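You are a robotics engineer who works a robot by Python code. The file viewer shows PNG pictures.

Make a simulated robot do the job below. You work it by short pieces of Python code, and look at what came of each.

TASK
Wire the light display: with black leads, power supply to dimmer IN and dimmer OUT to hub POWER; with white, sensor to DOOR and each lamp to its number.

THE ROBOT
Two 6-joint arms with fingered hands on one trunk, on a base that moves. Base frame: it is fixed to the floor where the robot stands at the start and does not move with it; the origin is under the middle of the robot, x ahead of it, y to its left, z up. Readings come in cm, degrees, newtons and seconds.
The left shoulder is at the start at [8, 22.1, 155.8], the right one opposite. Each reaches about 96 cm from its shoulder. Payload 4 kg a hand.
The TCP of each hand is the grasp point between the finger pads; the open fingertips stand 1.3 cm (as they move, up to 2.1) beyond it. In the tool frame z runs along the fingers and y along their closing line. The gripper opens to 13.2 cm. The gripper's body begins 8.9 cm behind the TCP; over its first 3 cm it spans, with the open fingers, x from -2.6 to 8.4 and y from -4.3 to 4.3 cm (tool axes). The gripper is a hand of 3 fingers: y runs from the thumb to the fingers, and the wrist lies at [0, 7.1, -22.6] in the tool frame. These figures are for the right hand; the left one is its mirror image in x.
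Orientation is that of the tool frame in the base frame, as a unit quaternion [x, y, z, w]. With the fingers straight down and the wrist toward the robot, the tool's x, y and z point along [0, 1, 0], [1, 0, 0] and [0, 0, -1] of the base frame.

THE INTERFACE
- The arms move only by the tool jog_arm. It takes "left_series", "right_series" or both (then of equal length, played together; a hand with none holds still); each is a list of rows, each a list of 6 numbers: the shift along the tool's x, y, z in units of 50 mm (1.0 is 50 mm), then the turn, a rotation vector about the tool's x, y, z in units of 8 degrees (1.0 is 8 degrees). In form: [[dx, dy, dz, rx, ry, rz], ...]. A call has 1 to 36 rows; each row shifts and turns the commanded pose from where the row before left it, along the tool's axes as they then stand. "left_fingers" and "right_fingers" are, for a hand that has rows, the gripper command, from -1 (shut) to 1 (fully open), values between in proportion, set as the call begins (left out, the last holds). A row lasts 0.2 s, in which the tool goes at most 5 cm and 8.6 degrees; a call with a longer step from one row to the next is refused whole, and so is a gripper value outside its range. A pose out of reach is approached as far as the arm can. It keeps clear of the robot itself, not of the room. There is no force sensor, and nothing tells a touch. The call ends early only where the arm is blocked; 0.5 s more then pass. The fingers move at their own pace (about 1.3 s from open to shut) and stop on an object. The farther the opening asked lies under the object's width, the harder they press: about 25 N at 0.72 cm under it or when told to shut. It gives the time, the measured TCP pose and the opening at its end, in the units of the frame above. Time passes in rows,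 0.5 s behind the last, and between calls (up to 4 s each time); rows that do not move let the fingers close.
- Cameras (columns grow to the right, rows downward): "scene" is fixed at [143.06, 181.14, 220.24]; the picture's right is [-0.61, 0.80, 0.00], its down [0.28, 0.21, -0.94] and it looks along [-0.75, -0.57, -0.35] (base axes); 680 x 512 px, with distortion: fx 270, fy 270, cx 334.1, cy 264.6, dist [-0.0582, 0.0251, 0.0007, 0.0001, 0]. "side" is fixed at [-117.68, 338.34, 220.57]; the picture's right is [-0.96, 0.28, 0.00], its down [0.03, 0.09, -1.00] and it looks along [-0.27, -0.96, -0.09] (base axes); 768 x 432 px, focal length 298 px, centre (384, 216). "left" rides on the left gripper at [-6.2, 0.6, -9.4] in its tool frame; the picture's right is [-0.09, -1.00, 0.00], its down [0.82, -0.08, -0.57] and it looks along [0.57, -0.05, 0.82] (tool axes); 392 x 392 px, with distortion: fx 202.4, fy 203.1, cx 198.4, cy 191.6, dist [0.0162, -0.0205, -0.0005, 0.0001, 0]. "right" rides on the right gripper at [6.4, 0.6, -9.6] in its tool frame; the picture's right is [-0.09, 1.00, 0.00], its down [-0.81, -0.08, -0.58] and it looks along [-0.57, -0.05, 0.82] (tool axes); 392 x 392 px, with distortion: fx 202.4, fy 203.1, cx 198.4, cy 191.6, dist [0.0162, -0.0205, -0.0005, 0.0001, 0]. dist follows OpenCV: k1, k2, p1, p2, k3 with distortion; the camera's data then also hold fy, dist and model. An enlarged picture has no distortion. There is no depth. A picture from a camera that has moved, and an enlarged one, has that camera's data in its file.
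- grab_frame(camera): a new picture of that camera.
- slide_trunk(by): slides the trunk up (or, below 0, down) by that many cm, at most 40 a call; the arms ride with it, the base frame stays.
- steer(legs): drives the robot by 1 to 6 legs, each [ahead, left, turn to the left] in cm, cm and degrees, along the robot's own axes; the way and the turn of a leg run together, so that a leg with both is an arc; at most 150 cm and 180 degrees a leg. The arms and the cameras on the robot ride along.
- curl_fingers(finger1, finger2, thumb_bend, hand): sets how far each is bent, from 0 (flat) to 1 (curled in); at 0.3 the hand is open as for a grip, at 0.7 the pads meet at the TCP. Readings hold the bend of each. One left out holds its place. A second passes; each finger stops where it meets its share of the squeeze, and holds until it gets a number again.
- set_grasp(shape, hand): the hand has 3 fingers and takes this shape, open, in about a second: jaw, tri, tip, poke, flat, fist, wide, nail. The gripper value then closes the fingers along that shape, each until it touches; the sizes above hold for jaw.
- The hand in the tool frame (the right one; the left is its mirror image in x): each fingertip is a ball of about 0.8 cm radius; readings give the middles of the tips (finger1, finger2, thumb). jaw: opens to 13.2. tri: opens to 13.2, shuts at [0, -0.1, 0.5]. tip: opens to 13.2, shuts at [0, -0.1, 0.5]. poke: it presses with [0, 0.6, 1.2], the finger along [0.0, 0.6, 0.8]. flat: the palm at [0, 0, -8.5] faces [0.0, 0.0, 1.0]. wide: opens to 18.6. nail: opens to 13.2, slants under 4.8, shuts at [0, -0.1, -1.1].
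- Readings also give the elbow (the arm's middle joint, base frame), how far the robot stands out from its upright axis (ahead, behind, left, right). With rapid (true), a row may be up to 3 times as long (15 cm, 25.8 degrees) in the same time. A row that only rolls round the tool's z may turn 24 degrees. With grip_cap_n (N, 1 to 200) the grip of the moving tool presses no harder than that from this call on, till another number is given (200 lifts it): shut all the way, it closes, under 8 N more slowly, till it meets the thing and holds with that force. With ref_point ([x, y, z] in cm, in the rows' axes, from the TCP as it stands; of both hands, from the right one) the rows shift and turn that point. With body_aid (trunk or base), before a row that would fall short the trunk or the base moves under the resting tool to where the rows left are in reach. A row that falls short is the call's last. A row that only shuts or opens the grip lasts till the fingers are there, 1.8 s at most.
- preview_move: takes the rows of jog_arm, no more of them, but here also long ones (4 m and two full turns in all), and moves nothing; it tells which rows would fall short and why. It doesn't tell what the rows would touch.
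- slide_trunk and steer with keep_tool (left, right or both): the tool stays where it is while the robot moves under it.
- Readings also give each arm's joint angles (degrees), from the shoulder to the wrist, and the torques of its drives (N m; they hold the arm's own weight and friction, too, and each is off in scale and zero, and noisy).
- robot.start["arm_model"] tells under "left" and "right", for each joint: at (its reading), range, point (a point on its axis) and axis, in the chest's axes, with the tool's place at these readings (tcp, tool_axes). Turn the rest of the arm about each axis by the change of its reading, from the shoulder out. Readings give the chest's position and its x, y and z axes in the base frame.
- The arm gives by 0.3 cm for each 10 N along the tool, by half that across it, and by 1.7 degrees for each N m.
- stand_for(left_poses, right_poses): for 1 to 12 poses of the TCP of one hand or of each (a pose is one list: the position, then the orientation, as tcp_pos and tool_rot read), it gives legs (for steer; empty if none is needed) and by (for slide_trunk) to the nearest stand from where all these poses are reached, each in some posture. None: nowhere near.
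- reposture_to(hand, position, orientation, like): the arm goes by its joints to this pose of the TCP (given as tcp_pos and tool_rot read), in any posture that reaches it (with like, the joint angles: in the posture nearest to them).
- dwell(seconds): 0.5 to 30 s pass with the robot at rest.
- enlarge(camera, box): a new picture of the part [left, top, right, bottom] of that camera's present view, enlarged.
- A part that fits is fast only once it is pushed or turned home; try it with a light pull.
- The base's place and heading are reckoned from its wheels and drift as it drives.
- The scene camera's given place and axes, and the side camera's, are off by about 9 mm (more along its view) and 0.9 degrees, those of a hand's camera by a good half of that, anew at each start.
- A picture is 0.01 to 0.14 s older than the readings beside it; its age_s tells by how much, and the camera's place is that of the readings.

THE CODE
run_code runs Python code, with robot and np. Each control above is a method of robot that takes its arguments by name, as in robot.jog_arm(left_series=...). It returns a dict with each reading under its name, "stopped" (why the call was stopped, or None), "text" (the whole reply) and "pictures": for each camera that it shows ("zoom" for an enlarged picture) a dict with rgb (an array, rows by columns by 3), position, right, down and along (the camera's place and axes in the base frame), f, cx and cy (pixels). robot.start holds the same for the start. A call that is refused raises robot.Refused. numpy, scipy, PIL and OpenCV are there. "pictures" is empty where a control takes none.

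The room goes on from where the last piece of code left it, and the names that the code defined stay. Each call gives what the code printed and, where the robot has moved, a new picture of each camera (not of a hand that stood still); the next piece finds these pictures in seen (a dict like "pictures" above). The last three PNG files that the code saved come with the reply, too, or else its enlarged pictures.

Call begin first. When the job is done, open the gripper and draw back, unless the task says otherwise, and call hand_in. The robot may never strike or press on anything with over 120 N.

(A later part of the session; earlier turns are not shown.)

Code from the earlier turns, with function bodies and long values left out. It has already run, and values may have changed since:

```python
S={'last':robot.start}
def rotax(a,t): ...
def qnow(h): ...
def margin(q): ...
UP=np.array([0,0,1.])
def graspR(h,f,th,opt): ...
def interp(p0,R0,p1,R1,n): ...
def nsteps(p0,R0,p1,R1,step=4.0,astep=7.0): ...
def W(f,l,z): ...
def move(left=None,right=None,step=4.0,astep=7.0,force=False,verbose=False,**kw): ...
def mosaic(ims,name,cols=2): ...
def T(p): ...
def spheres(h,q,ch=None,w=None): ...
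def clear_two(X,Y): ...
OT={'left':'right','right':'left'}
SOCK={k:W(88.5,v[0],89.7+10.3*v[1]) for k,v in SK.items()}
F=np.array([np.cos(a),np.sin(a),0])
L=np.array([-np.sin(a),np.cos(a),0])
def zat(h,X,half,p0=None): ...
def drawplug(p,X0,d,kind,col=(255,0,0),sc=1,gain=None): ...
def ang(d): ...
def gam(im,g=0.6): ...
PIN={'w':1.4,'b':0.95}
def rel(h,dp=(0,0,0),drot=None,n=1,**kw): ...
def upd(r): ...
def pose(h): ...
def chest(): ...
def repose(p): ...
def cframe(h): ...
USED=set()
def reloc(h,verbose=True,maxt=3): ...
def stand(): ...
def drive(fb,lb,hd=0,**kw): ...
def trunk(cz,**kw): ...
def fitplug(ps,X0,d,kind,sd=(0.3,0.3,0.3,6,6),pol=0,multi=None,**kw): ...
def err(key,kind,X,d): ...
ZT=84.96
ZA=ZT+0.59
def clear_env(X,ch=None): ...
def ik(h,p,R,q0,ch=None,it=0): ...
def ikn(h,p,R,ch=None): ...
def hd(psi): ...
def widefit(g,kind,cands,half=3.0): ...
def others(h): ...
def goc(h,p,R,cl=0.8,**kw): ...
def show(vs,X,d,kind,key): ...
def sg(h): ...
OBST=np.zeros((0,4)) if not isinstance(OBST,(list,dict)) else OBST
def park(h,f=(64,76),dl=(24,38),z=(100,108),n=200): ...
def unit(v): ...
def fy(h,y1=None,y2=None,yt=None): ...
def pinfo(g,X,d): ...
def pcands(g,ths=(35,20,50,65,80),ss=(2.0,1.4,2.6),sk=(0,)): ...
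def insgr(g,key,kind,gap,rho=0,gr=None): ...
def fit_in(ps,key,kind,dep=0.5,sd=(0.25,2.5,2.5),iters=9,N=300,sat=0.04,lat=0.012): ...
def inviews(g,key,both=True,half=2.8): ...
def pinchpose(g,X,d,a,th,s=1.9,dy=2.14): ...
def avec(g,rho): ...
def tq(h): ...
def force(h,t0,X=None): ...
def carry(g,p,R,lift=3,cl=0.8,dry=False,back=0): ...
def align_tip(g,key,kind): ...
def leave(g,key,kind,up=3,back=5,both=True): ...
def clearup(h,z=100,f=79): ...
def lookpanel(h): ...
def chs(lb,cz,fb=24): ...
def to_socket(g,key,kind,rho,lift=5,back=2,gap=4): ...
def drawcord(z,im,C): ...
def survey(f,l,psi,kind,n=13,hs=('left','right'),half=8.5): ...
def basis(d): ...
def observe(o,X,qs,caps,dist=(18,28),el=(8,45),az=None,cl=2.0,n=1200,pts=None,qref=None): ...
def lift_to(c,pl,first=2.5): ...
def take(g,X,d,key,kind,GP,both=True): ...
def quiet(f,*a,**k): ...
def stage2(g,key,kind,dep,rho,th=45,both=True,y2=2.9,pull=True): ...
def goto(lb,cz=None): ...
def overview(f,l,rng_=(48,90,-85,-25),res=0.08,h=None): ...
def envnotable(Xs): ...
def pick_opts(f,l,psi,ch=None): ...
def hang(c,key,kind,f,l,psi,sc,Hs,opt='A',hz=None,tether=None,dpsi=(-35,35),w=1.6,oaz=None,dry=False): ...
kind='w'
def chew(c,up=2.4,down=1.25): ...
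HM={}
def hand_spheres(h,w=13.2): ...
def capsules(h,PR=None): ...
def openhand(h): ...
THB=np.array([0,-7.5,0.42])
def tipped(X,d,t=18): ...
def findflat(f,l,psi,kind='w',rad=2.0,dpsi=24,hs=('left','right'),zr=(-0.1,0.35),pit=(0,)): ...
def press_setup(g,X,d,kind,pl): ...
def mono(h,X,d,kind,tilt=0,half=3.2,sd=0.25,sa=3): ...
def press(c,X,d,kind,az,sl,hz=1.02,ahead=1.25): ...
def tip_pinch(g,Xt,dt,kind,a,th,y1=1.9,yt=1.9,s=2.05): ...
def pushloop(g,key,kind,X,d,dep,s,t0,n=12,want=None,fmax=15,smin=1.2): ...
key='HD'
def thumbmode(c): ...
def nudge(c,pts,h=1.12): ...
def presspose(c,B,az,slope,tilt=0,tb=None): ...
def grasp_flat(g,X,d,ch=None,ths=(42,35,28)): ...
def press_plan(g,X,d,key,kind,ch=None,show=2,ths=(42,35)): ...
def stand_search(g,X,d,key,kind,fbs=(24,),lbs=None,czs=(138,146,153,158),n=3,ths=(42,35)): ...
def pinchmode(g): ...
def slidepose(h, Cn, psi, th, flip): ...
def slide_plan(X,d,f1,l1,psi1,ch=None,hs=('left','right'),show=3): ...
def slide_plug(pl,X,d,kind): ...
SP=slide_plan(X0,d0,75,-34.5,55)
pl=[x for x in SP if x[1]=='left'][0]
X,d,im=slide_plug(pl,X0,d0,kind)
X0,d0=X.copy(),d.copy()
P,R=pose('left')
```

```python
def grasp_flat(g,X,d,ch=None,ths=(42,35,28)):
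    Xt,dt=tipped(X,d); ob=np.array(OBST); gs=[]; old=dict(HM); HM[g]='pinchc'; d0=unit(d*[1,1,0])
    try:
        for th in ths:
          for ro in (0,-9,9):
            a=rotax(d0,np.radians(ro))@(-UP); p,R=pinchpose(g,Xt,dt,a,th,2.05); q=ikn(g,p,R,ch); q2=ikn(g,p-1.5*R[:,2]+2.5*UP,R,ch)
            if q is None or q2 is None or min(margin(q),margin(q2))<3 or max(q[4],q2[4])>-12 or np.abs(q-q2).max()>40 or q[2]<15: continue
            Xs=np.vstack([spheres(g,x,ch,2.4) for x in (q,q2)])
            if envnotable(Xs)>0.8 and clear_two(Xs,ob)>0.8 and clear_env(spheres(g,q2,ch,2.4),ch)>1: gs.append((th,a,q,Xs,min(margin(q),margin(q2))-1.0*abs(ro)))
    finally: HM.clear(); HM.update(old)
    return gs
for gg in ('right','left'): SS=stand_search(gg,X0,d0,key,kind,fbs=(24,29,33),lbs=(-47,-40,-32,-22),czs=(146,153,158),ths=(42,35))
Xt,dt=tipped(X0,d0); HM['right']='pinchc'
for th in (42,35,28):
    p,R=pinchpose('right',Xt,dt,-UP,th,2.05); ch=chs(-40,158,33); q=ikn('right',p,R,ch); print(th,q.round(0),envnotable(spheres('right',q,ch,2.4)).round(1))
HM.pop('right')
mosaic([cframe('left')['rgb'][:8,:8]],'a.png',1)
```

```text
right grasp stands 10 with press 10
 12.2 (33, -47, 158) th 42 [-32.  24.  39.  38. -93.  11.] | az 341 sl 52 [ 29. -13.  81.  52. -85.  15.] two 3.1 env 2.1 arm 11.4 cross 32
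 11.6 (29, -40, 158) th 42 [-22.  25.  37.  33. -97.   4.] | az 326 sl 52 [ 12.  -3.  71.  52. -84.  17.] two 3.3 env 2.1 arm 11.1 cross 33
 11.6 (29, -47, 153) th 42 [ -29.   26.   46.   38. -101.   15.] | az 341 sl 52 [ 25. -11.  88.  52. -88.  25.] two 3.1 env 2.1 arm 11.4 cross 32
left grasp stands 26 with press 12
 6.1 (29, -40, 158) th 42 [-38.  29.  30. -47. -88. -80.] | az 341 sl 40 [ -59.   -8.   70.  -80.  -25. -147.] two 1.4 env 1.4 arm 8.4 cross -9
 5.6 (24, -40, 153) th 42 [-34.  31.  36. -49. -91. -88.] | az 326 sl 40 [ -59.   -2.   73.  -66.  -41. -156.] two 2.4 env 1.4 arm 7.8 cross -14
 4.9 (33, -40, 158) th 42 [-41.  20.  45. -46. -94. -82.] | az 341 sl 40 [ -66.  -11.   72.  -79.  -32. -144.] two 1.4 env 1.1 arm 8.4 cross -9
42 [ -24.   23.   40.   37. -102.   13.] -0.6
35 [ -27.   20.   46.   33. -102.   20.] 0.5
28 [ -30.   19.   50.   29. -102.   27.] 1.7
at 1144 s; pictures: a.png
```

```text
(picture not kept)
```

```python
def goto(lb,cz=None,fb=None):
    cur=T(chest()[0]); fb=cur[0] if fb is None else fb; cz=cz or cur[2]; df=max(0,fb-cur[0]); dz=max(0,cur[2]-cz)
    if abs(lb-cur[1])<1 and abs(fb-cur[0])<1:
        if abs(cz-cur[2])>1: trunk(cz,keep_tool='both') if cz<cur[2] else trunk(cz)
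        return
    for h in ('left','right'):
        Xs=spheres(h,qnow(h)); tt=T(Xs[:,:3])
        if (tt[:,0]+Xs[:,3]).max()>83-df or (tt[:22,2]-Xs[:22,3]).min()<95 or abs(T(pose(h)[0])[1]-cur[1])>38: park(h,f=(cur[0]+34,min(cur[0]+46,74-df)),dl=(10,28),z=(101,108),n=400)
    drive(fb,lb,0)
    if abs(cz-cur[2])>1: trunk(cz,keep_tool='both') if cz<cur[2] else trunk(cz)
    for h in ('right','left'):
        if reloc(h,verbose=False): return
    for h in ('right','left'):
        try: lookpanel(h)
        except RuntimeError as e: print(e); continue
        if reloc(h,verbose=False): return
    print('no reloc')
def press_setup(g,X,d,kind,pl):
    c=OT[g]; _,th,a,az,sl=pl[:5]; d0=unit(d*[1,1,0]); B=X+1.25*d0; B[2]=ZT+1.12; pinchmode(g); thumbmode(c)
    pg,Rg=pinchpose(g,*tipped(X,d),a,th,2.05); pc,Rc=presspose(c,B,az,sl); G1=(g,pg-1.5*Rg[:,2]+2.5*UP,Rg,0.7); C1=(c,pc+4*UP,Rc,0.7)
    try: goc(*C1); goc(*G1)
    except RuntimeError as e:
        print(e)
        try: goc(*G1); goc(*C1)
        except RuntimeError as e: print(e); park(c); goc(*G1); goc(*C1)
def acquire(g,X,d,kind,pl,y1=1.8,yt=1.8,ahead=1.33):
    c=OT[g]; press_setup(g,X,d,kind,pl); Xg,dg,zg,s=mono(g,X,d,kind); ims=[drawplug(zg,Xg,dg,kind)]
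    if s<0.45: mosaic(ims,'a.png'); raise RuntimeError('plug not seen')
    Xc,dc,zc=press(c,Xg,dg,kind,pl[3],pl[4],ahead=ahead)
    Xt,dt,z,s=mono(g,tipped(Xg,dg)[0]-0.2*dg,dg,kind,tilt=18); ims.append(drawplug(z,Xt,dt,kind))
    vs=[z,repose(zat(c,Xt-1.3*dt,3.2))]; X1,d1,s2=fitplug(vs,Xt,dt,kind,sd=(0.15,0.15,0.15,3,6)); print('tilt %.0f'%ang(d1)[1],'s %.2f'%s2); ims.append(drawplug(vs[1],X1,d1,kind))
    if ang(d1)[1]>-12 or s<0.5: mosaic([gam(i,0.8) for i in ims],'a.png'); raise RuntimeError('not tipped')
    Xt,dt,z1,gap=tip_pinch(g,Xt,dt,kind,pl[2],pl[1],y1=y1,yt=yt)
    rel(c,2*UP+1.0*unit(dt*[1,1,0]),n=2); rel(g,1.5*UP,n=2)
    X,d,im2=widefit(g,kind,pcands(g,ths=(pl[1],pl[1]-12,pl[1]+12),ss=(2.05,1.6))); pinfo(g,X,d)
    P,R=pose(c); goc(c,P-4*R[:,2]+4*UP,R,0.5); return X,d,[gam(i,0.8) for i in ims[1:]+im2]
g='right'; c='left'
goto(-47,153,29); PL=press_plan(g,X0,d0,key,kind)
X,d,ims=acquire(g,X0,d0,kind,PL[0],yt=1.55)
mosaic(ims,'a.png')
```

```text
stand (array([ 29.  , -46.92, 151.98]), np.float64(-0.7800520704204458))
right th 42 [ -29.   25.   46.   38. -101.   15.] | press az 341 slope 52 [ 25. -11.  88.  52. -88.  25.] two 3.1 env 2.1 arm 11.4 cross 32
right th 42 [ -29.   25.   46.   38. -101.   15.] | press az 341 slope 40 [ 30. -13.  84.  60. -86.   9.] two 3.1 env 1.4 arm 13.4 cross 33
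right mono [ 72.58 -32.39  85.55] [116.33   0.  ] 0.78
left mono [ 72.6  -32.6   85.55] [116.23   0.  ] 0.74
left mono [ 72.57 -32.49  85.55] [116.05   0.  ] 0.76
press F [ 1.2  0.9 -3.2] ball h 1.33
right mono [ 72.54 -32.42  85.51] [117.45 -18.  ] 0.73
tilt -16 s 0.73
right mono [ 72.52 -32.29  85.51] [117.84 -18.  ] 0.76
ball h [1.35 1.22]
gap 2.45
held [ 1.94 -0.74  2.5 ] [ 0.68 -0.36  0.63] 0.55 [np.float64(0.54), np.float64(0.54), np.float64(0.49), np.float64(0.49), np.float64(0.49)] [-5.92  2.77  3.96 -2.27 -1.17  0.47 -2.4   1.13  0.39]
s [5.92 2.27 2.4 ] r [4.83 1.26 1.19] out 0.43 theta 39 skew 3 gap 2.30
at 1188 s; pictures: scene, right, left, side, a.png
```

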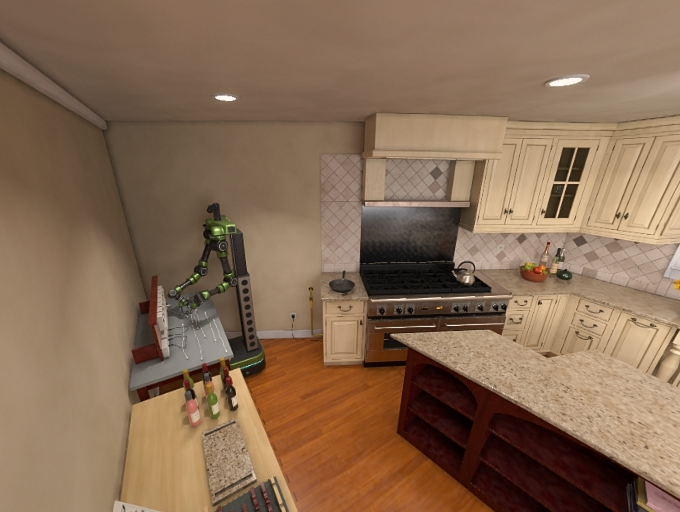

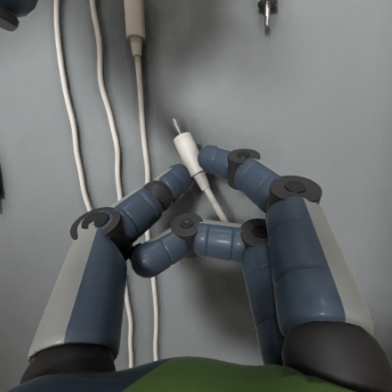

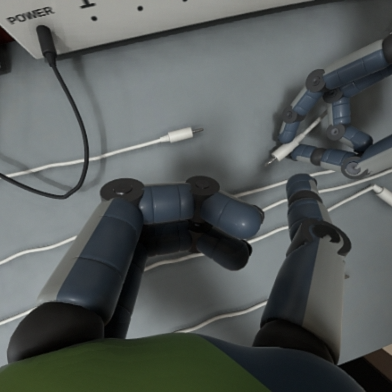

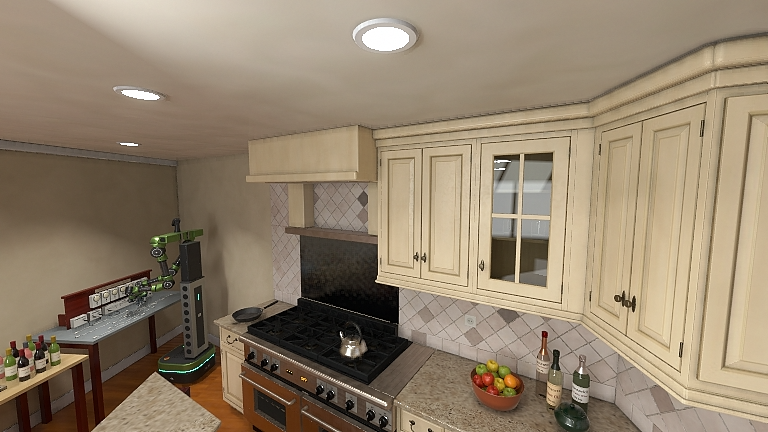

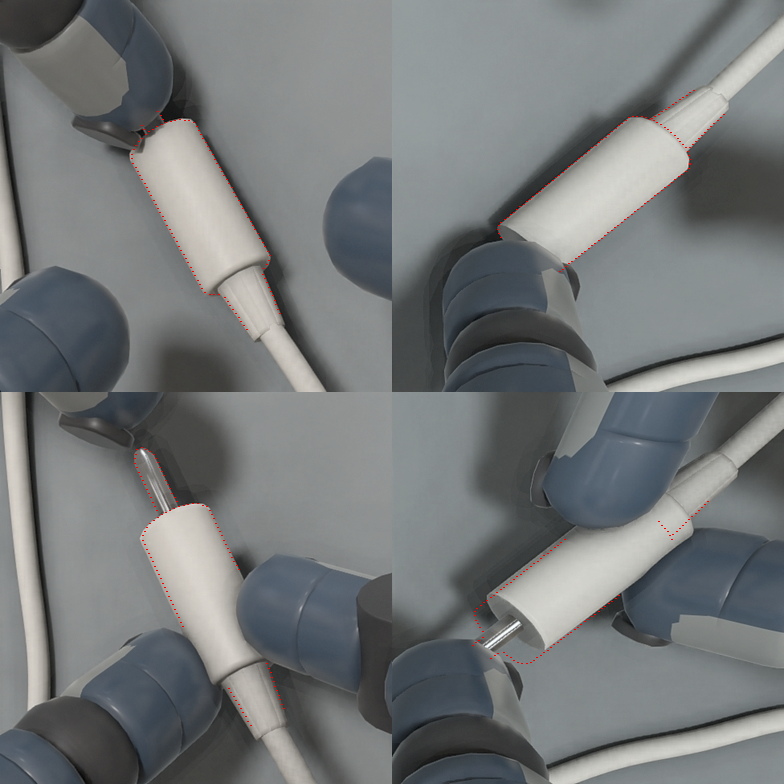

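```python
def choose_ins(g,key,kind,lbs=None,czs=None,fbs=None,rhos=(-15,-5,5,15),pref=0,show=2):
    cur=T(chest()[0]); z0=T(SOCK[key])[2]-89.57; out=[]; ob=np.array([o for o in OBST])
    for fb in (fbs or (cur[0],)):
      for lb in (lbs or (cur[1],)):
        for cz in (czs or (133+z0,138+z0,143+z0,min(158,150+z0),cur[2])):
            ch=chs(lb,cz,fb)
            for rho in rhos:
                qs=[ikn(g,*insgr(g,key,kind,gp,rho),ch) for gp in (-0.9,4.5)]+[ikn(g,*pinchpose(g,SOCK[key],F,avec(g,rho),48,3.1,1.75),ch)]
                if any(q is None for q in qs): continue
                m=min(margin(q) for q in qs); q5=max(q[4] for q in qs); sp=max(np.abs(qs[0]-q).max() for q in qs); Xs=[spheres(g,q,ch,2.0) for q in (qs[0],qs[2])]
                c2=min(clear_two(x,ob) for x in Xs); ce=min(clear_env(x[14:],ch) for x in Xs)
                if m>6 and q5<-16 and sp<60 and c2>0.3 and ce>0.8: out.append((0.2*min(m,25)+0.25*min(-q5,28)+1.5*min(c2,2)+min(ce,2.5)-0.04*abs(rho-pref)-0.08*abs(cz-cur[2])-0.1*abs(lb-cur[1])-(1.5 if abs(lb-cur[1])+abs(fb-cur[0])>1 else 0),fb,lb,cz,rho,qs[0],c2,ce))
    out.sort(key=lambda x:-x[0])
    for o in out[:show]: print('ins fb %.0f lb %.0f cz %.0f rho %d'%o[1:5],o[5].round(0),'plugs %.1f env %.1f'%o[6:8])
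    return out
def deliver(g,key,kind,sel=None,stage=None,**kw):
    o=OT[g]; CI=sel or choose_ins(g,key,kind,**kw)
    if not CI: raise RuntimeError('no insertion posture')
    _,fb,lb,cz,rho=CI[0][:5]; cur=T(chest()[0]); P,R=pose(g)
    if S['last'][o+'_shape']!='jaw' or S['last'][o+'_width']<12:
        if T(pose(o)[0])[2]<95: clearup(o,97,79)
        openhand(o)
    if abs(cz-cur[2])>1 or abs(lb-cur[1])>1 or abs(fb-cur[0])>1:
        _,Ri=insgr(g,key,kind,0,0); t=T(P); ok=False
        for pit,yaw,f in ((28,15,72),(28,35,72),(20,0,75),(35,50,70),(40,0,68)):
            Rm=rotax(UP,np.radians(-sg(g)*yaw))@rotax(L,np.radians(pit))@Ri; pm=W(f,t[1],ZT+10) if stage is None else stage
            qs=[ikn(g,pm,Rm,chs(cur[1],z,cur[0])) for z in (cur[2],cz)]
            if any(q is None or margin(q)<4 or q[4]>-16 for q in qs) or np.abs(qs[0]-qs[1]).max()>70: continue
            try: carry(g,pm,Rm,lift=1.5,dry=True)
            except RuntimeError as e:
                try: park(o); carry(g,pm,Rm,lift=1.5,dry=True)
                except RuntimeError as e: print(e); continue
            carry(g,pm,Rm,lift=1.5); ok=True; break
        if not ok: raise RuntimeError('no staging pose')
        if abs(cz-cur[2])>1:
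            qo=ikn(o,*pose(o),chs(cur[1],cz,cur[0]))
            if qo is not None and margin(qo)>3 and qo[4]<-10: trunk(cz,keep_tool='both')
            else:
                if cz<cur[2]: clearup(o,97+cur[2]-cz,76)
                trunk(cz,keep_tool=g)
        if abs(lb-cur[1])>1 or abs(fb-cur[0])>1: clearup(o,100,74); drive(fb,lb,0); reloc(g,verbose=False) or reloc(o,verbose=False)
    X,d,ims=to_socket(g,key,kind,rho,lift=2,back=2); X,d,vs=quiet(align_tip,g,key,kind); return X,d,rho,[gam(i,0.8) for i in show(vs,X,d,kind,key)]
X,d,rho,ims=deliver(g,key,kind)
mosaic(ims,'a.png')
```

```text
ins fb 29 lb -47 cz 138 rho -5 [-26.  -3. 109.  13. -45. 123.] plugs 7.6 env 3.0
ins fb 29 lb -47 cz 138 rho -15 [-30.  -1. 107.   1. -50. 126.] plugs 7.9 env 3.0
carry clearance 0.4
obs 101 [array([ 80., -23.,  92.]), array([ 81., -17., 100.])]
held [ 2.01 -0.75  2.12] [ 0.68 -0.4   0.61] 0.55 [np.float64(0.55), np.float64(0.55), np.float64(0.55)] [-5.54  2.88  3.84 -2.11 -1.09  0.16 -2.17  1.22  0.14]
s [5.54 2.11 2.17] r [4.8  1.1  1.22] out 0.15 theta 38 skew 1 gap 2.30
tip [-2.75 0.04 0.12] ang [2.2 0.3] s 0.53 lm [4, 7] slip [ 0.01 0. -0.01] t 1203.2 tip [-0.98 -0.07 0.08] ang [-0. 0.4] s 0.56 lm [5, 7] slip [ 0. -0.01 -0.01] t 1204.2 tip [-0.42 -0.05 -0.01] ang [-0.1 -0.1] s 0.51 lm [6, 8] slip [-0.01 0. 0.01] t 1205.2 tip [-0.34 0.03 0.03] ang [ 0.1 -0.1] s 0.51 lm [6, 7] slip [ 0.01 -0.01 0. ] t 1205.7
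at 1206 s; pictures: scene, right, left, side, a.png
```

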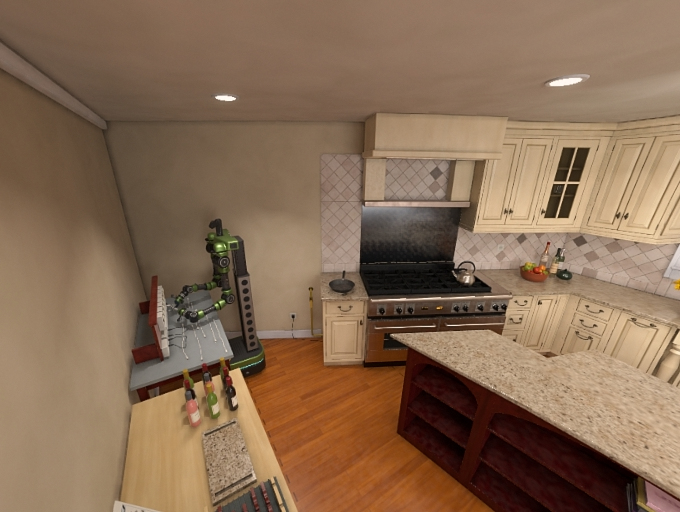

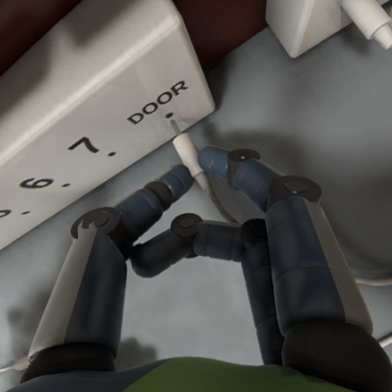

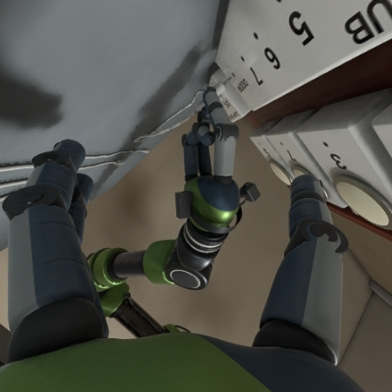

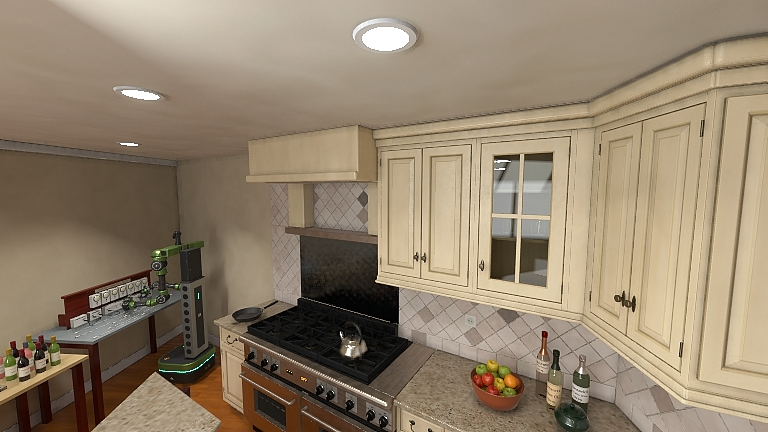

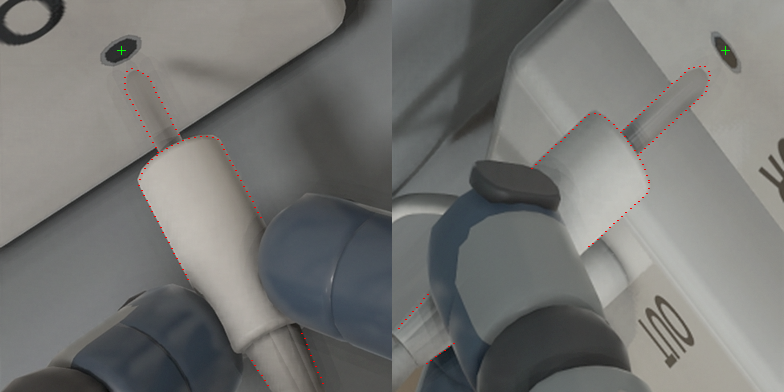

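```python
def insert1(g,key,kind,X,d,both=True):
    t0=tq(g); tip,_=err(key,kind,X,d); rel(g,(0.25-tip[0])*F-0.8*(tip[1]*L+tip[2]*UP),n=3)
    vs=inviews(g,key); X,d,dep=fit_in(vs,key,kind,0.2,sd=(0.12,2,2)); s=pinfo(g,X,d); f=force(g,t0); print('F %.0f s %.2f'%(f[0],s))
    if dep<0.08 and f[0]>5: print('MISSED'); rel(g,-0.6*F,n=2); return X,d,0,vs
    X,d,dep,s,vs,f=pushloop(g,key,kind,X,d,dep,s,t0,n=12,want={'b':0.45,'w':0.82}[kind],fmax=14.5,smin=1.35)
    if f[0]>2: rel(g,-0.04*(f[0]-2)*F,n=1)
    return X,d,dep,vs
def finish(g,key,kind,X,d,rho,th=45,dmin=0.62):
    y2=None if HM.get(g)=='pinchc' else 2.9
    X,d,dep,vs=insert1(g,key,kind,X,d); ims=[drawplug(z,X,d,kind) for z in vs]
    if dep<dmin: print('NOT DEEP ENOUGH'); return ims
    X,d,dep,vs=stage2(g,key,kind,dep,rho,th=th,y2=y2)
    if dep<PIN[kind]-0.12: print('NOT HOME'); return ims+[drawplug(z,X,d,kind) for z in vs]
    return leave(g,key,kind)
mosaic([gam(i,0.8) for i in quiet(finish,g,key,kind,X,d,rho)],'a.png')
```

```text
0.26(-0.1,0.3) F 1 s 2.13 0.40(0.6,1.2) F 3 s 2.13 0.63(1.0,0.9) F 4 s 2.17 0.85(-0.5,-0.1) F 5 s 2.18 0.86(-0.4,-0.2) 0.86(-0.4,0.2) 0.85(0.9,0.8) F [ 0.1 -0.2 0.5] 0.91(0.9,0.7) F [ 6.1 -0.2 0.7] 1.24(0.9,0.3) F [ 6.8 -0.5 1. ] 1.45(0.1,-0.3) F [10.4 -1.5 2.2] pull 1.44(-0.2,0.3) F [-2.7 -0.5 0.7] 1.43(-1.0,0.6) F [9.6 1.4 1. ] 1.45(0.6,0.1) F [ 2.6 -2.4 0.3] 1.43(0.1,0.3) 1.43(0.0,-0.1) DONE ['HD', 'HP', 'IN', 'OUT', 'PS', 'SE']
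at 1224 s; pictures: scene, right, side, a.png
```

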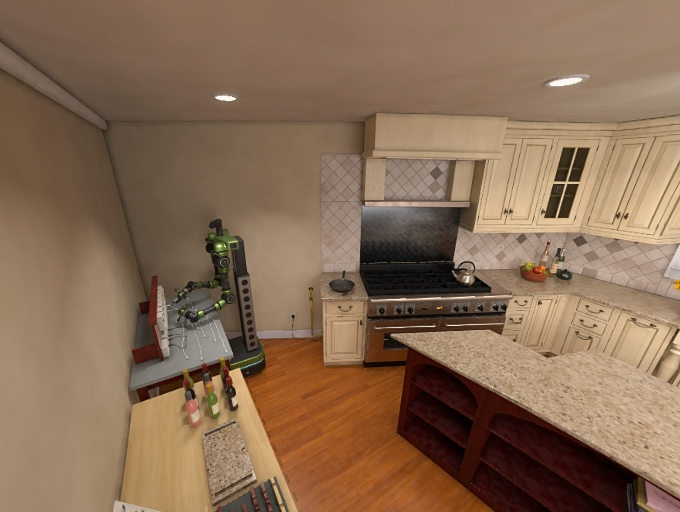

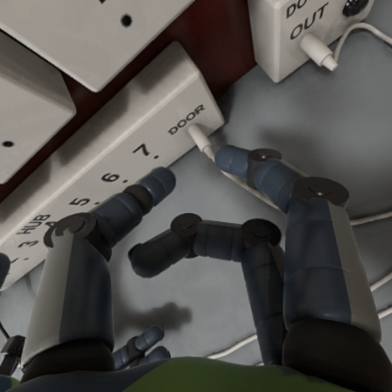

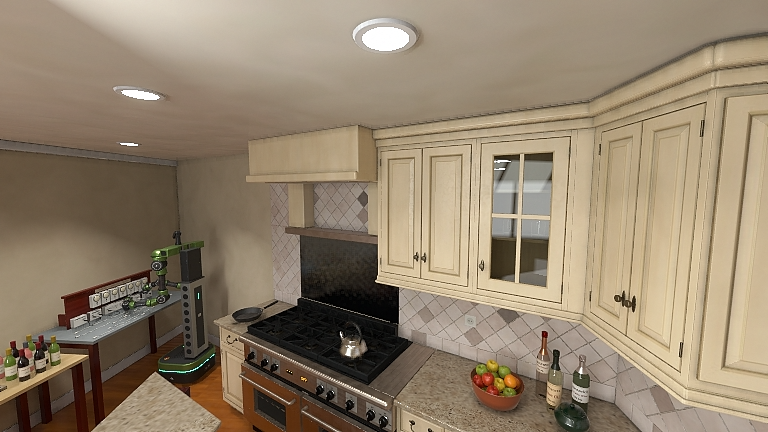

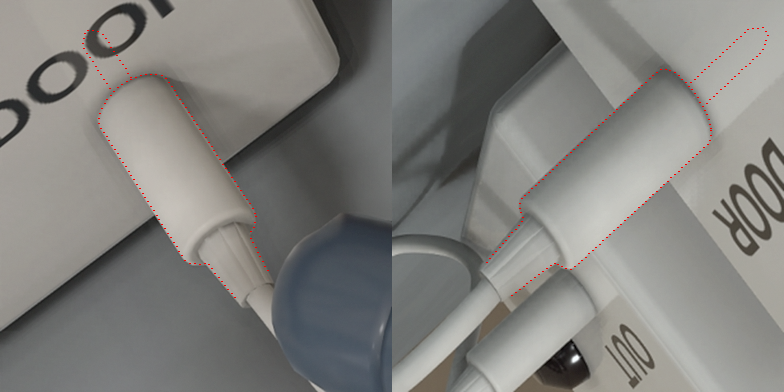

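```python
clearup(g,102,74); openhand(g); clearup('left',104,74)
goto(-25,150,27)
im=overview(70,-18,(48,90,-50,15),0.09,h='left')
X,d,ims=findflat(78.1,-24.3,-90,hs=('left',),zr=(0,0),rad=1.5,dpsi=12); X,d,z,s=mono('left',X,d,kind); X0,d0=X.copy(),d.copy(); key='H7'; g='left'; c='right'
SS=stand_search(g,X0,d0,key,kind,fbs=(27,31),lbs=(-33,-25,-17),czs=(150,156))
mosaic([im],'a.png',1)
```

```text
stand (array([ 27.09, -24.57, 138.29]), np.float64(-0.8223766570812464))
find3 [0.75, 0.37, 0.31] fit [ 77.94 -24.38  85.47] [-89.47  -2.16] 0.67 vs pred [-0.16 -0.08 -0.08]
left mono [ 77.91 -24.36  85.55] [-90.17   0.  ] 0.64
left grasp stands 10 with press 10
 13.4 (27, -17, 156) th 42 [-17.  21.  47.  44. -89.  24.] | az 45 sl 52 [  8.  17.  50.  50. -89.  11.] two 3.1 env 2.1 arm 11.4 cross 36
 12.8 (31, -17, 156) th 42 [-19.  13.  59.  44. -91.  28.] | az 45 sl 52 [  9.   9.  61.  49. -91.  12.] two 3.1 env 2.1 arm 11.4 cross 36
 12.6 (27, -25, 156) th 42 [ -8.  17.  53.  40. -97.  19.] | az 45 sl 52 [ -2.  16.  51.  53. -82.  17.] two 3.1 env 2.1 arm 11.4 cross 36
at 1235 s; pictures: scene, right, left, side, a.png
```

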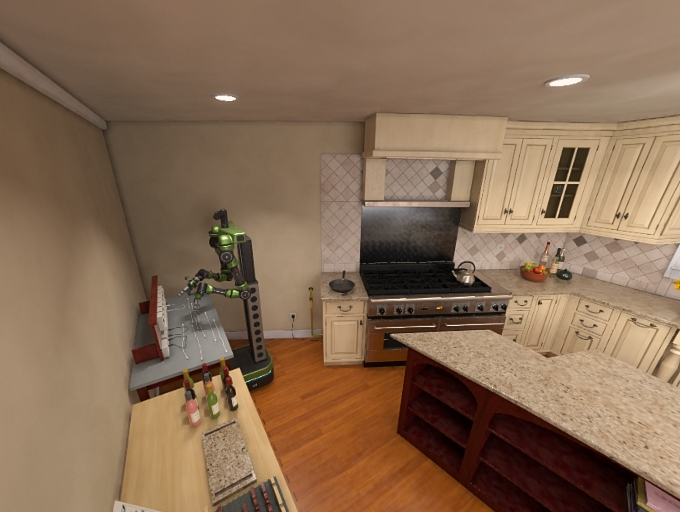

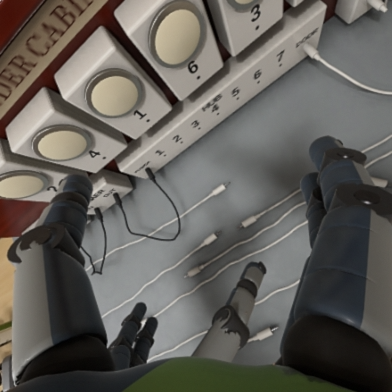

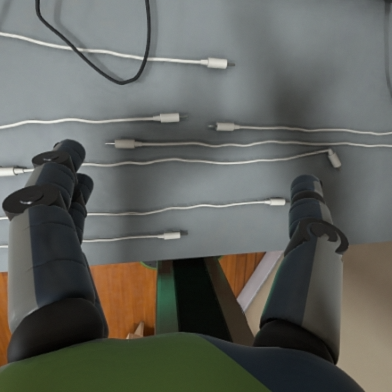

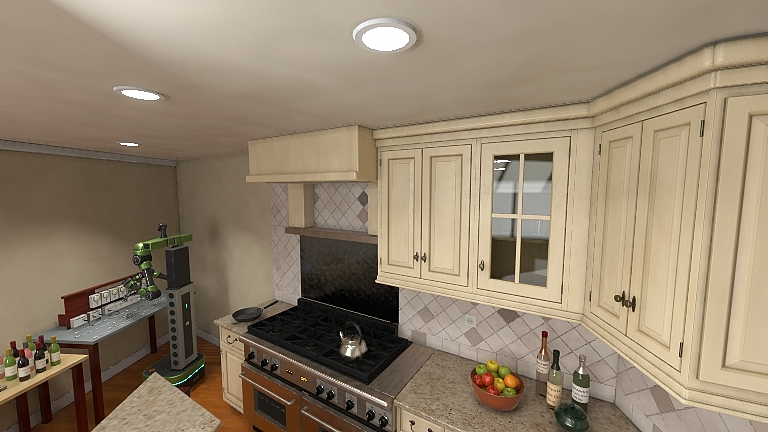

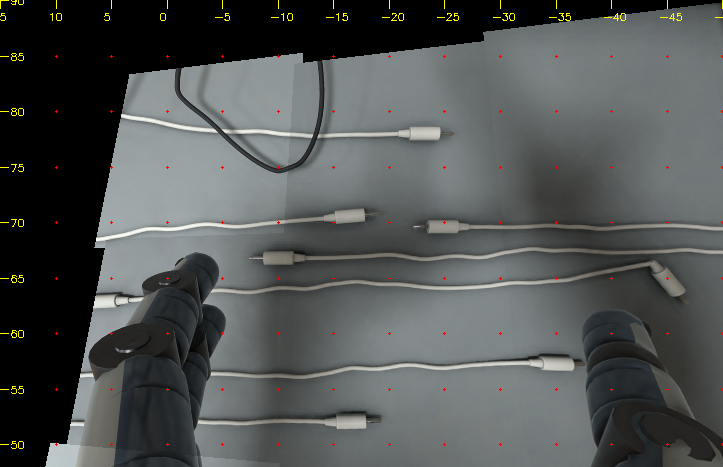

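```python
import inspect
print(key,g,c,kind,T(X0),d0, USED)
```

```text
H7 left right w [ 77.91 -24.36  85.55] [-0.37 -0.93  0.  ] {'IN', 'HP', 'OUT', 'SE', 'PS', 'HD'}
at 1235 s; pictures: none, as the robot has not moved
```

```python
goto(-25,156,27)
im1=overview(68,-2,(48,90,-32,40),0.08,h='left')
im2=overview(68,-45,(48,90,-82,-10),0.08,h='right')
mosaic([im1],'a.png'); mosaic([im2],'b.png')
```

```text
at 1240 s; pictures: scene, right, left, side, a.png, b.png
```

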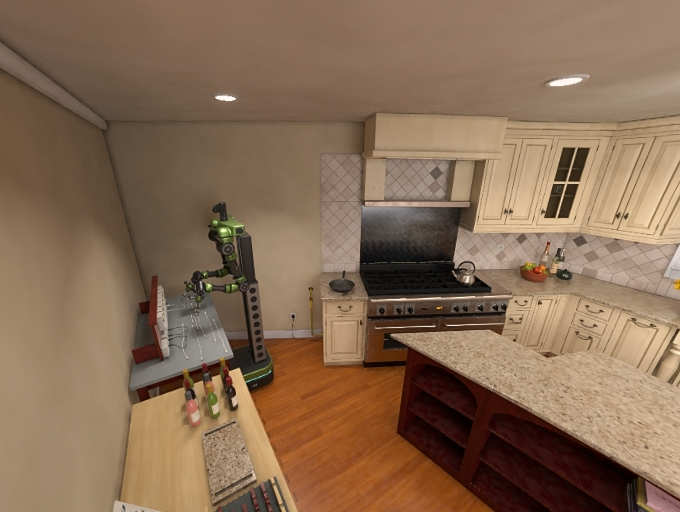

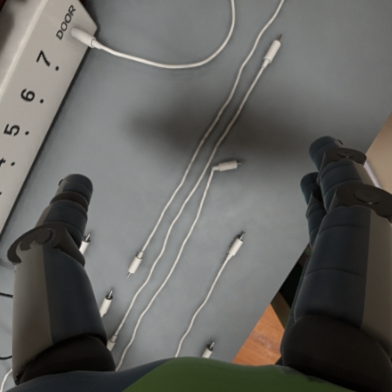

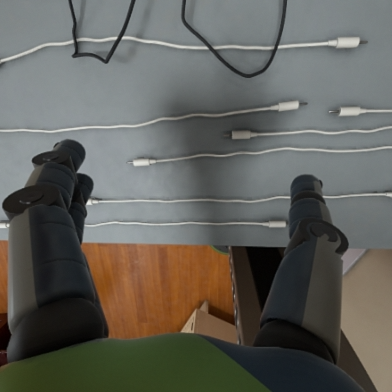

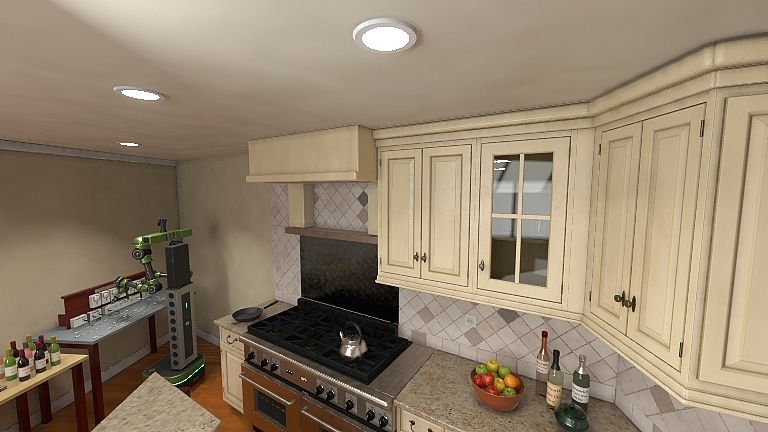

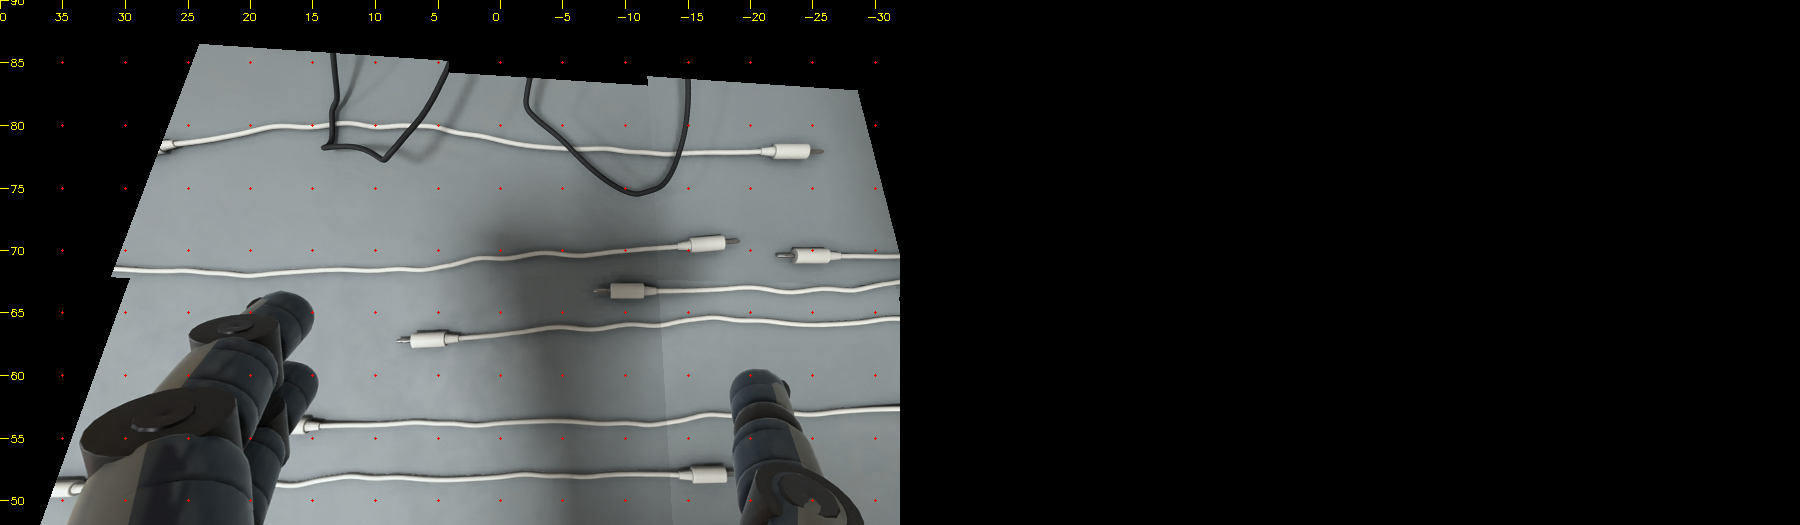

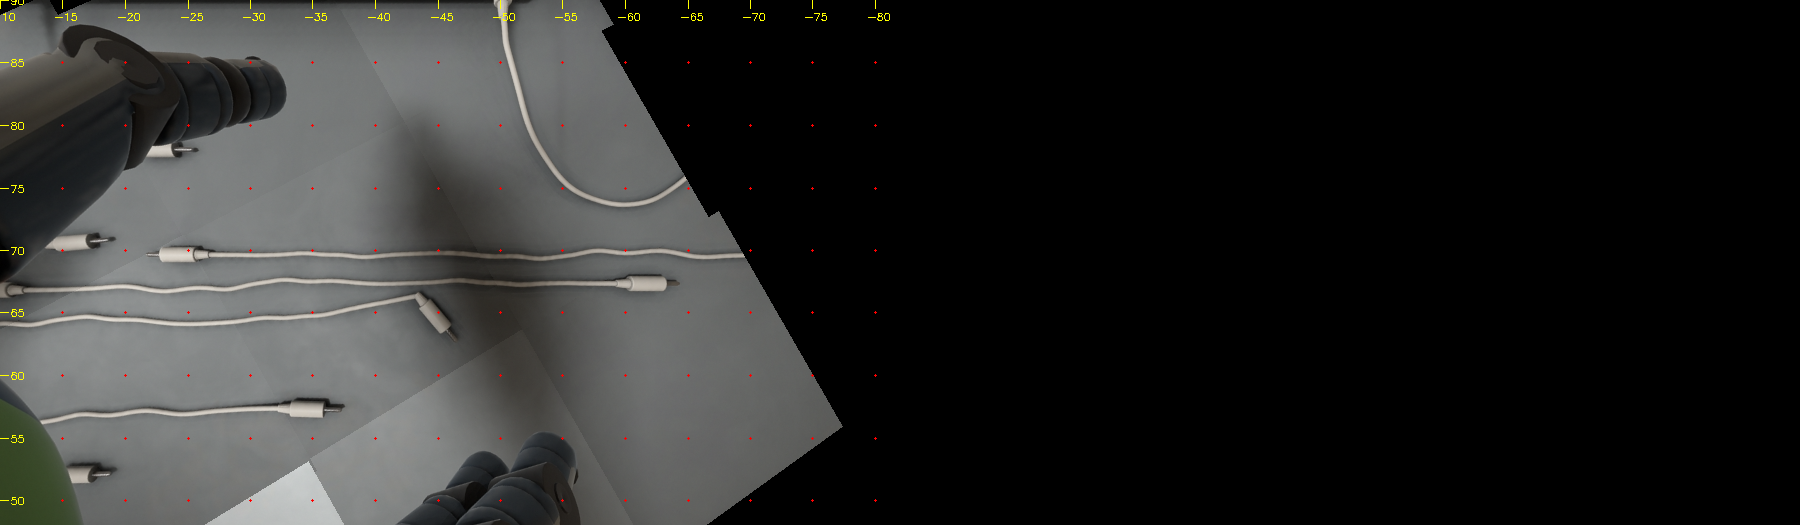

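```python
key='H7'; g='left'; c='right'; kind='w'
PL=press_plan(g,X0,d0,key,kind)
X,d,ims=acquire(g,X0,d0,kind,PL[0],yt=1.55)
mosaic(ims,'a.png')
```

```text
left th 42 [ -8.  17.  54.  40. -97.  19.] | press az 45 slope 52 [ -2.  15.  52.  53. -82.  17.] two 3.1 env 2.1 arm 11.4 cross 36
left th 42 [ -8.  17.  54.  40. -97.  19.] | press az 45 slope 40 [  1.  14.  47.  62. -80.   1.] two 3.1 env 1.4 arm 13.4 cross 39
left mono [ 77.73 -24.3   85.55] [-89.64   0.  ] 0.77
right mono [ 77.92 -24.34  85.55] [-89.92   0.  ] 0.74
right mono [ 77.97 -24.34  85.55] [-89.84   0.  ] 0.74
press F [-0.7  0.2 -1.5] ball h 1.03
left mono [ 77.77 -24.32  85.51] [-93.55 -17.98] 0.78
tilt -19 s 0.65
left mono [ 77.86 -24.35  85.51] [-91.89 -17.99] 0.79
ball h [1.52 1.14]
gap 2.49
held [-1.83 -0.98  2.19] [-0.63 -0.38  0.68] 0.61 [np.float64(0.61), np.float64(0.61), np.float64(0.61), np.float64(0.61), np.float64(0.52)] [-5.92 -2.6   3.41 -2.11  1.14  0.22 -2.06 -1.35  0.31]
s [5.92 2.11 2.06] r [4.29 1.16 1.39] out 0.26 theta 43 skew -1 gap 2.49
at 1266 s; pictures: scene, right, left, side, a.png
```

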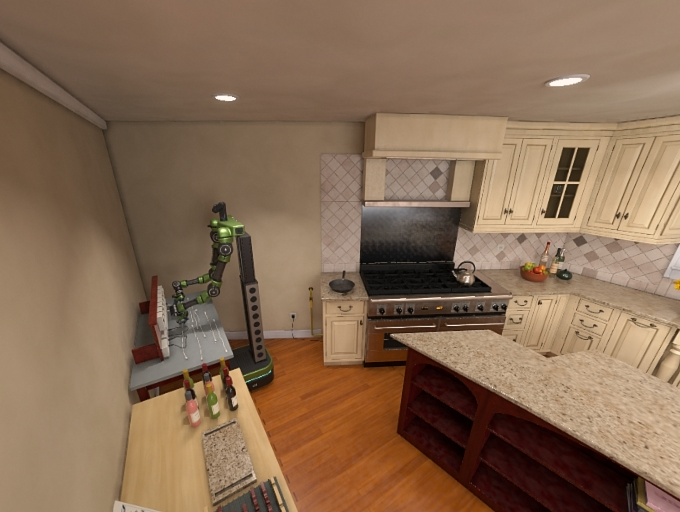

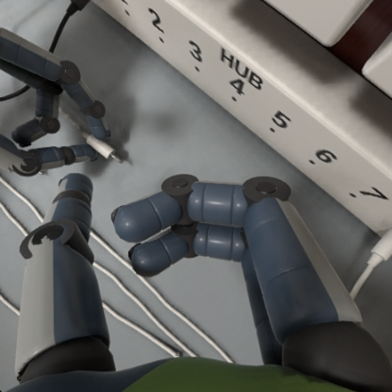

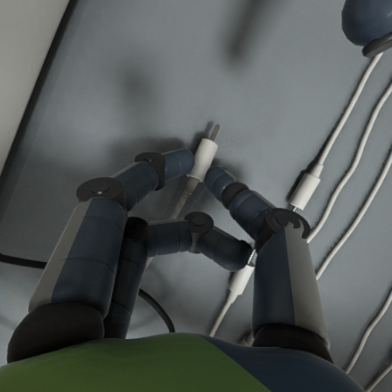

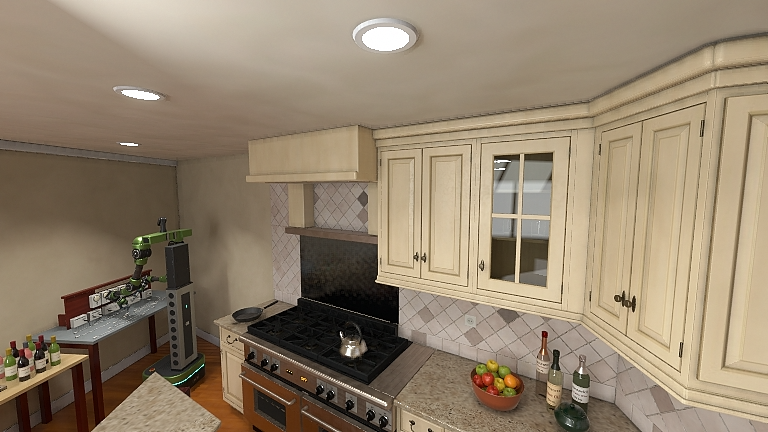

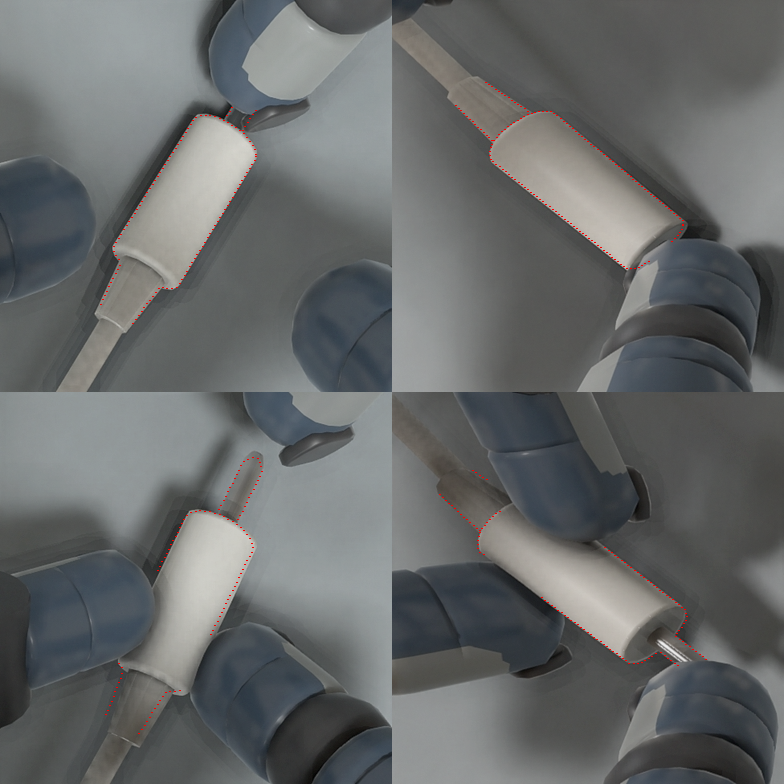

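```python
clearup(c,100,74); openhand(c)
P,R=pose(g); print(T(P), T(pose(c)[0]), stand())
for lb,cz,fb in ((-25,156,27),(-47,156,27),(-47,146,27)):
    ch=chs(lb,cz,fb)
    for f,dl,z in ((68,-5,91),(64,-15,91),(62,-23,91),(64,-28,92)):
        for yaw in (0,-20,20):
            q=ikn(g,W(f,lb+dl,z),rotax(UP,np.radians(yaw))@R,ch)
            print(lb,cz,(f,lb+dl,z),yaw,None if q is None else (q.round(0),round(margin(q))))
```

```text
[ 77.76 -21.63  87.81] [ 74.28 -33.97  99.99] (array([ 27.15, -24.79, 156.01]), np.float64(-0.8403988809996686))
-25 156 (68, -30, 91) 0 (array([-22.,   2.,  81.,  45., -98.,  36.]), 17)
-25 156 (68, -30, 91) -20 (array([ -22.,   10.,   72.,   39., -110.,   20.]), 5)
-25 156 (68, -30, 91) 20 (array([-24.,  -4.,  88.,  48., -82.,  52.]), 33)
-25 156 (64, -40, 91) 0 (array([-37.,   5.,  78.,  47., -87.,  46.]), 28)
-25 156 (64, -40, 91) -20 (array([ -36.,   12.,   69.,   44., -100.,   30.]), 15)
-25 156 (64, -40, 91) 20 (array([-41.,  -1.,  84.,  47., -70.,  64.]), 45)
-25 156 (62, -48, 91) 0 (array([-47.,  12.,  69.,  48., -78.,  52.]), 37)
-25 156 (62, -48, 91) -20 (array([-45.,  19.,  59.,  46., -92.,  35.]), 23)
-25 156 (62, -48, 91) 20 (array([-51.,   7.,  76.,  45., -62.,  70.]), 53)
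-25 156 (64, -53, 92) 0 (array([-49.,  21.,  59.,  49., -75.,  52.]), 40)
-25 156 (64, -53, 92) -20 (array([-47.,  29.,  44.,  46., -88.,  33.]), 27)
-25 156 (64, -53, 92) 20 (array([-53.,  15.,  66.,  45., -60.,  71.]), 54)
-47 156 (68, -52, 91) 0 (array([-22.,   2.,  81.,  45., -98.,  36.]), 17)
-47 156 (68, -52, 91) -20 (array([ -22.,   10.,   72.,   39., -110.,   20.]), 5)
-47 156 (68, -52, 91) 20 (array([-24.,  -4.,  88.,  48., -82.,  52.]), 33)
-47 156 (64, -62, 91) 0 (array([-37.,   5.,  78.,  47., -87.,  46.]), 28)
-47 156 (64, -62, 91) -20 (array([ -36.,   12.,   69.,   44., -100.,   30.]), 15)
-47 156 (64, -62, 91) 20 (array([-41.,  -1.,  84.,  47., -70.,  64.]), 45)
-47 156 (62, -70, 91) 0 (array([-47.,  12.,  69.,  48., -78.,  52.]), 37)
-47 156 (62, -70, 91) -20 (array([-45.,  19.,  59.,  46., -92.,  35.]), 23)
-47 156 (62, -70, 91) 20 (array([-51.,   7.,  76.,  45., -62.,  70.]), 53)
-47 156 (64, -75, 92) 0 (array([-49.,  21.,  59.,  49., -75.,  52.]), 40)
-47 156 (64, -75, 92) -20 (array([-47.,  29.,  44.,  46., -88.,  33.]), 27)
-47 156 (64, -75, 92) 20 (array([-53.,  15.,  66.,  45., -60.,  71.]), 54)
-47 146 (68, -52, 91) 0 (array([ -22.,    1.,   99.,   48., -110.,   49.]), 5)
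-47 146 (68, -52, 91) -20 (array([ -22.,    8.,   91.,   45., -123.,   33.]), -8)
-47 146 (68, -52, 91) 20 (array([-24.,  -5., 106.,  47., -94.,  64.]), 21)
-47 146 (64, -62, 91) 0 (array([-37.,   4.,  96.,  48., -98.,  59.]), 17)
-47 146 (64, -62, 91) -20 (array([ -36.,   10.,   88.,   47., -113.,   43.]), 2)
-47 146 (64, -62, 91) 20 (array([-41.,  -2., 102.,  44., -82.,  76.]), 33)
-47 146 (62, -70, 91) 0 (array([-47.,  10.,  89.,  47., -90.,  65.]), 25)
-47 146 (62, -70, 91) -20 (array([ -45.,   16.,   80.,   48., -105.,   48.]), 10)
-47 146 (62, -70, 91) 20 (array([-51.,   5.,  95.,  40., -74.,  83.]), 41)
-47 146 (64, -75, 92) 0 (array([-49.,  18.,  79.,  46., -87.,  65.]), 28)
-47 146 (64, -75, 92) -20 (array([ -47.,   25.,   69.,   47., -101.,   48.]), 14)
-47 146 (64, -75, 92) 20 (array([-53.,  13.,  86.,  40., -73.,  84.]), 42)
at 1268 s; pictures: scene, right, side
```

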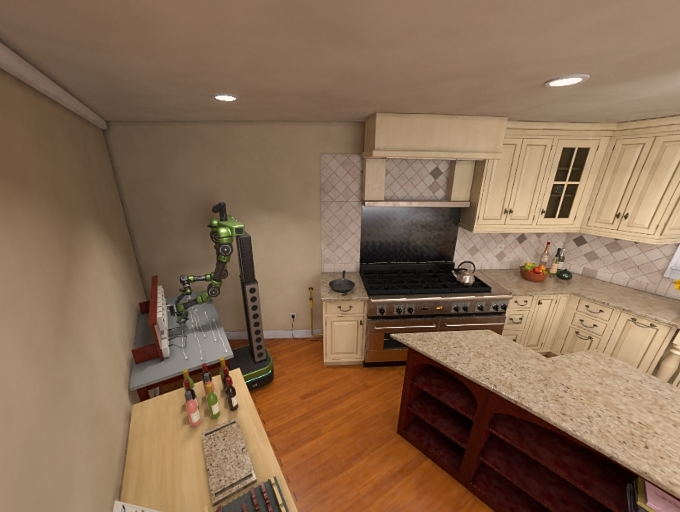

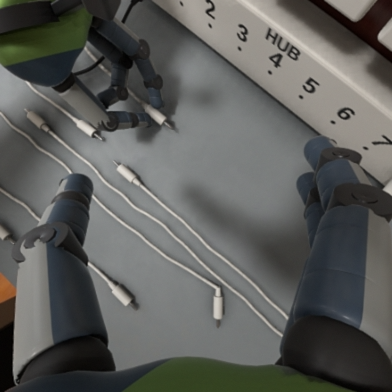

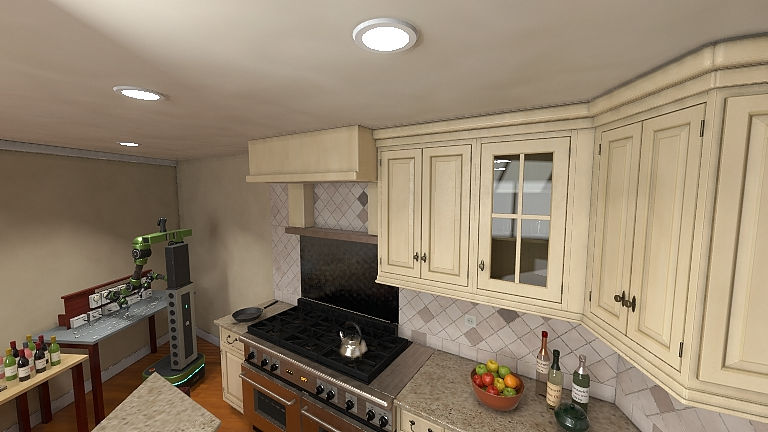

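```python
park(c,f=(56,68),dl=(30,37),z=(106,114),n=500)
P,R=pose(g); Rd=rotax(UP,np.radians(-8))@R
def pathok(g,wps):
    Y=others(g); P0,R0=pose(g); w=9; q=qnow(g)
    for p,R_ in wps:
        for a_,b_ in interp(P0,R0,p,R_,nsteps(P0,R0,p,R_,3,8)):
            q,e=ik(g,a_,b_,q); Xs=spheres(g,q); w=min(w,clear_env(Xs),clear_two(Xs,Y))
        P0,R0=p,R_
    return w
wps=[(W(76,-26,91),R),(W(70,-36,91),R),(W(66,-43,91),R)]
print(pathok(g,wps))
if pathok(g,wps)>0.8: move(**{g:wps},step=2.0)
z=robot.enlarge(camera='scene',box=[145,290,235,380])['pictures']['zoom']
mosaic([z['rgb']],'a.png'); print(T(pose(g)[0]),T(pose(c)[0]))
```

```text
Traceback (most recent call last):
  File "code203", line 2, in <module>
    park(c,f=(56,68),dl=(30,37),z=(106,114),n=500)
    ~~~~^^^^^^^^^^^^^^^^^^^^^^^^^^^^^^^^^^^^^^^^^^
  File "code110", line 10, in park
    raise RuntimeError('no park')
RuntimeError: no park
at 1268 s; pictures: none, as the robot has not moved
```

```python
print(qnow('right'))
```

```text
[   2.    -5.5  101.3   52.9 -102.3   36.8]
at 1268 s; pictures: none, as the robot has not moved
```

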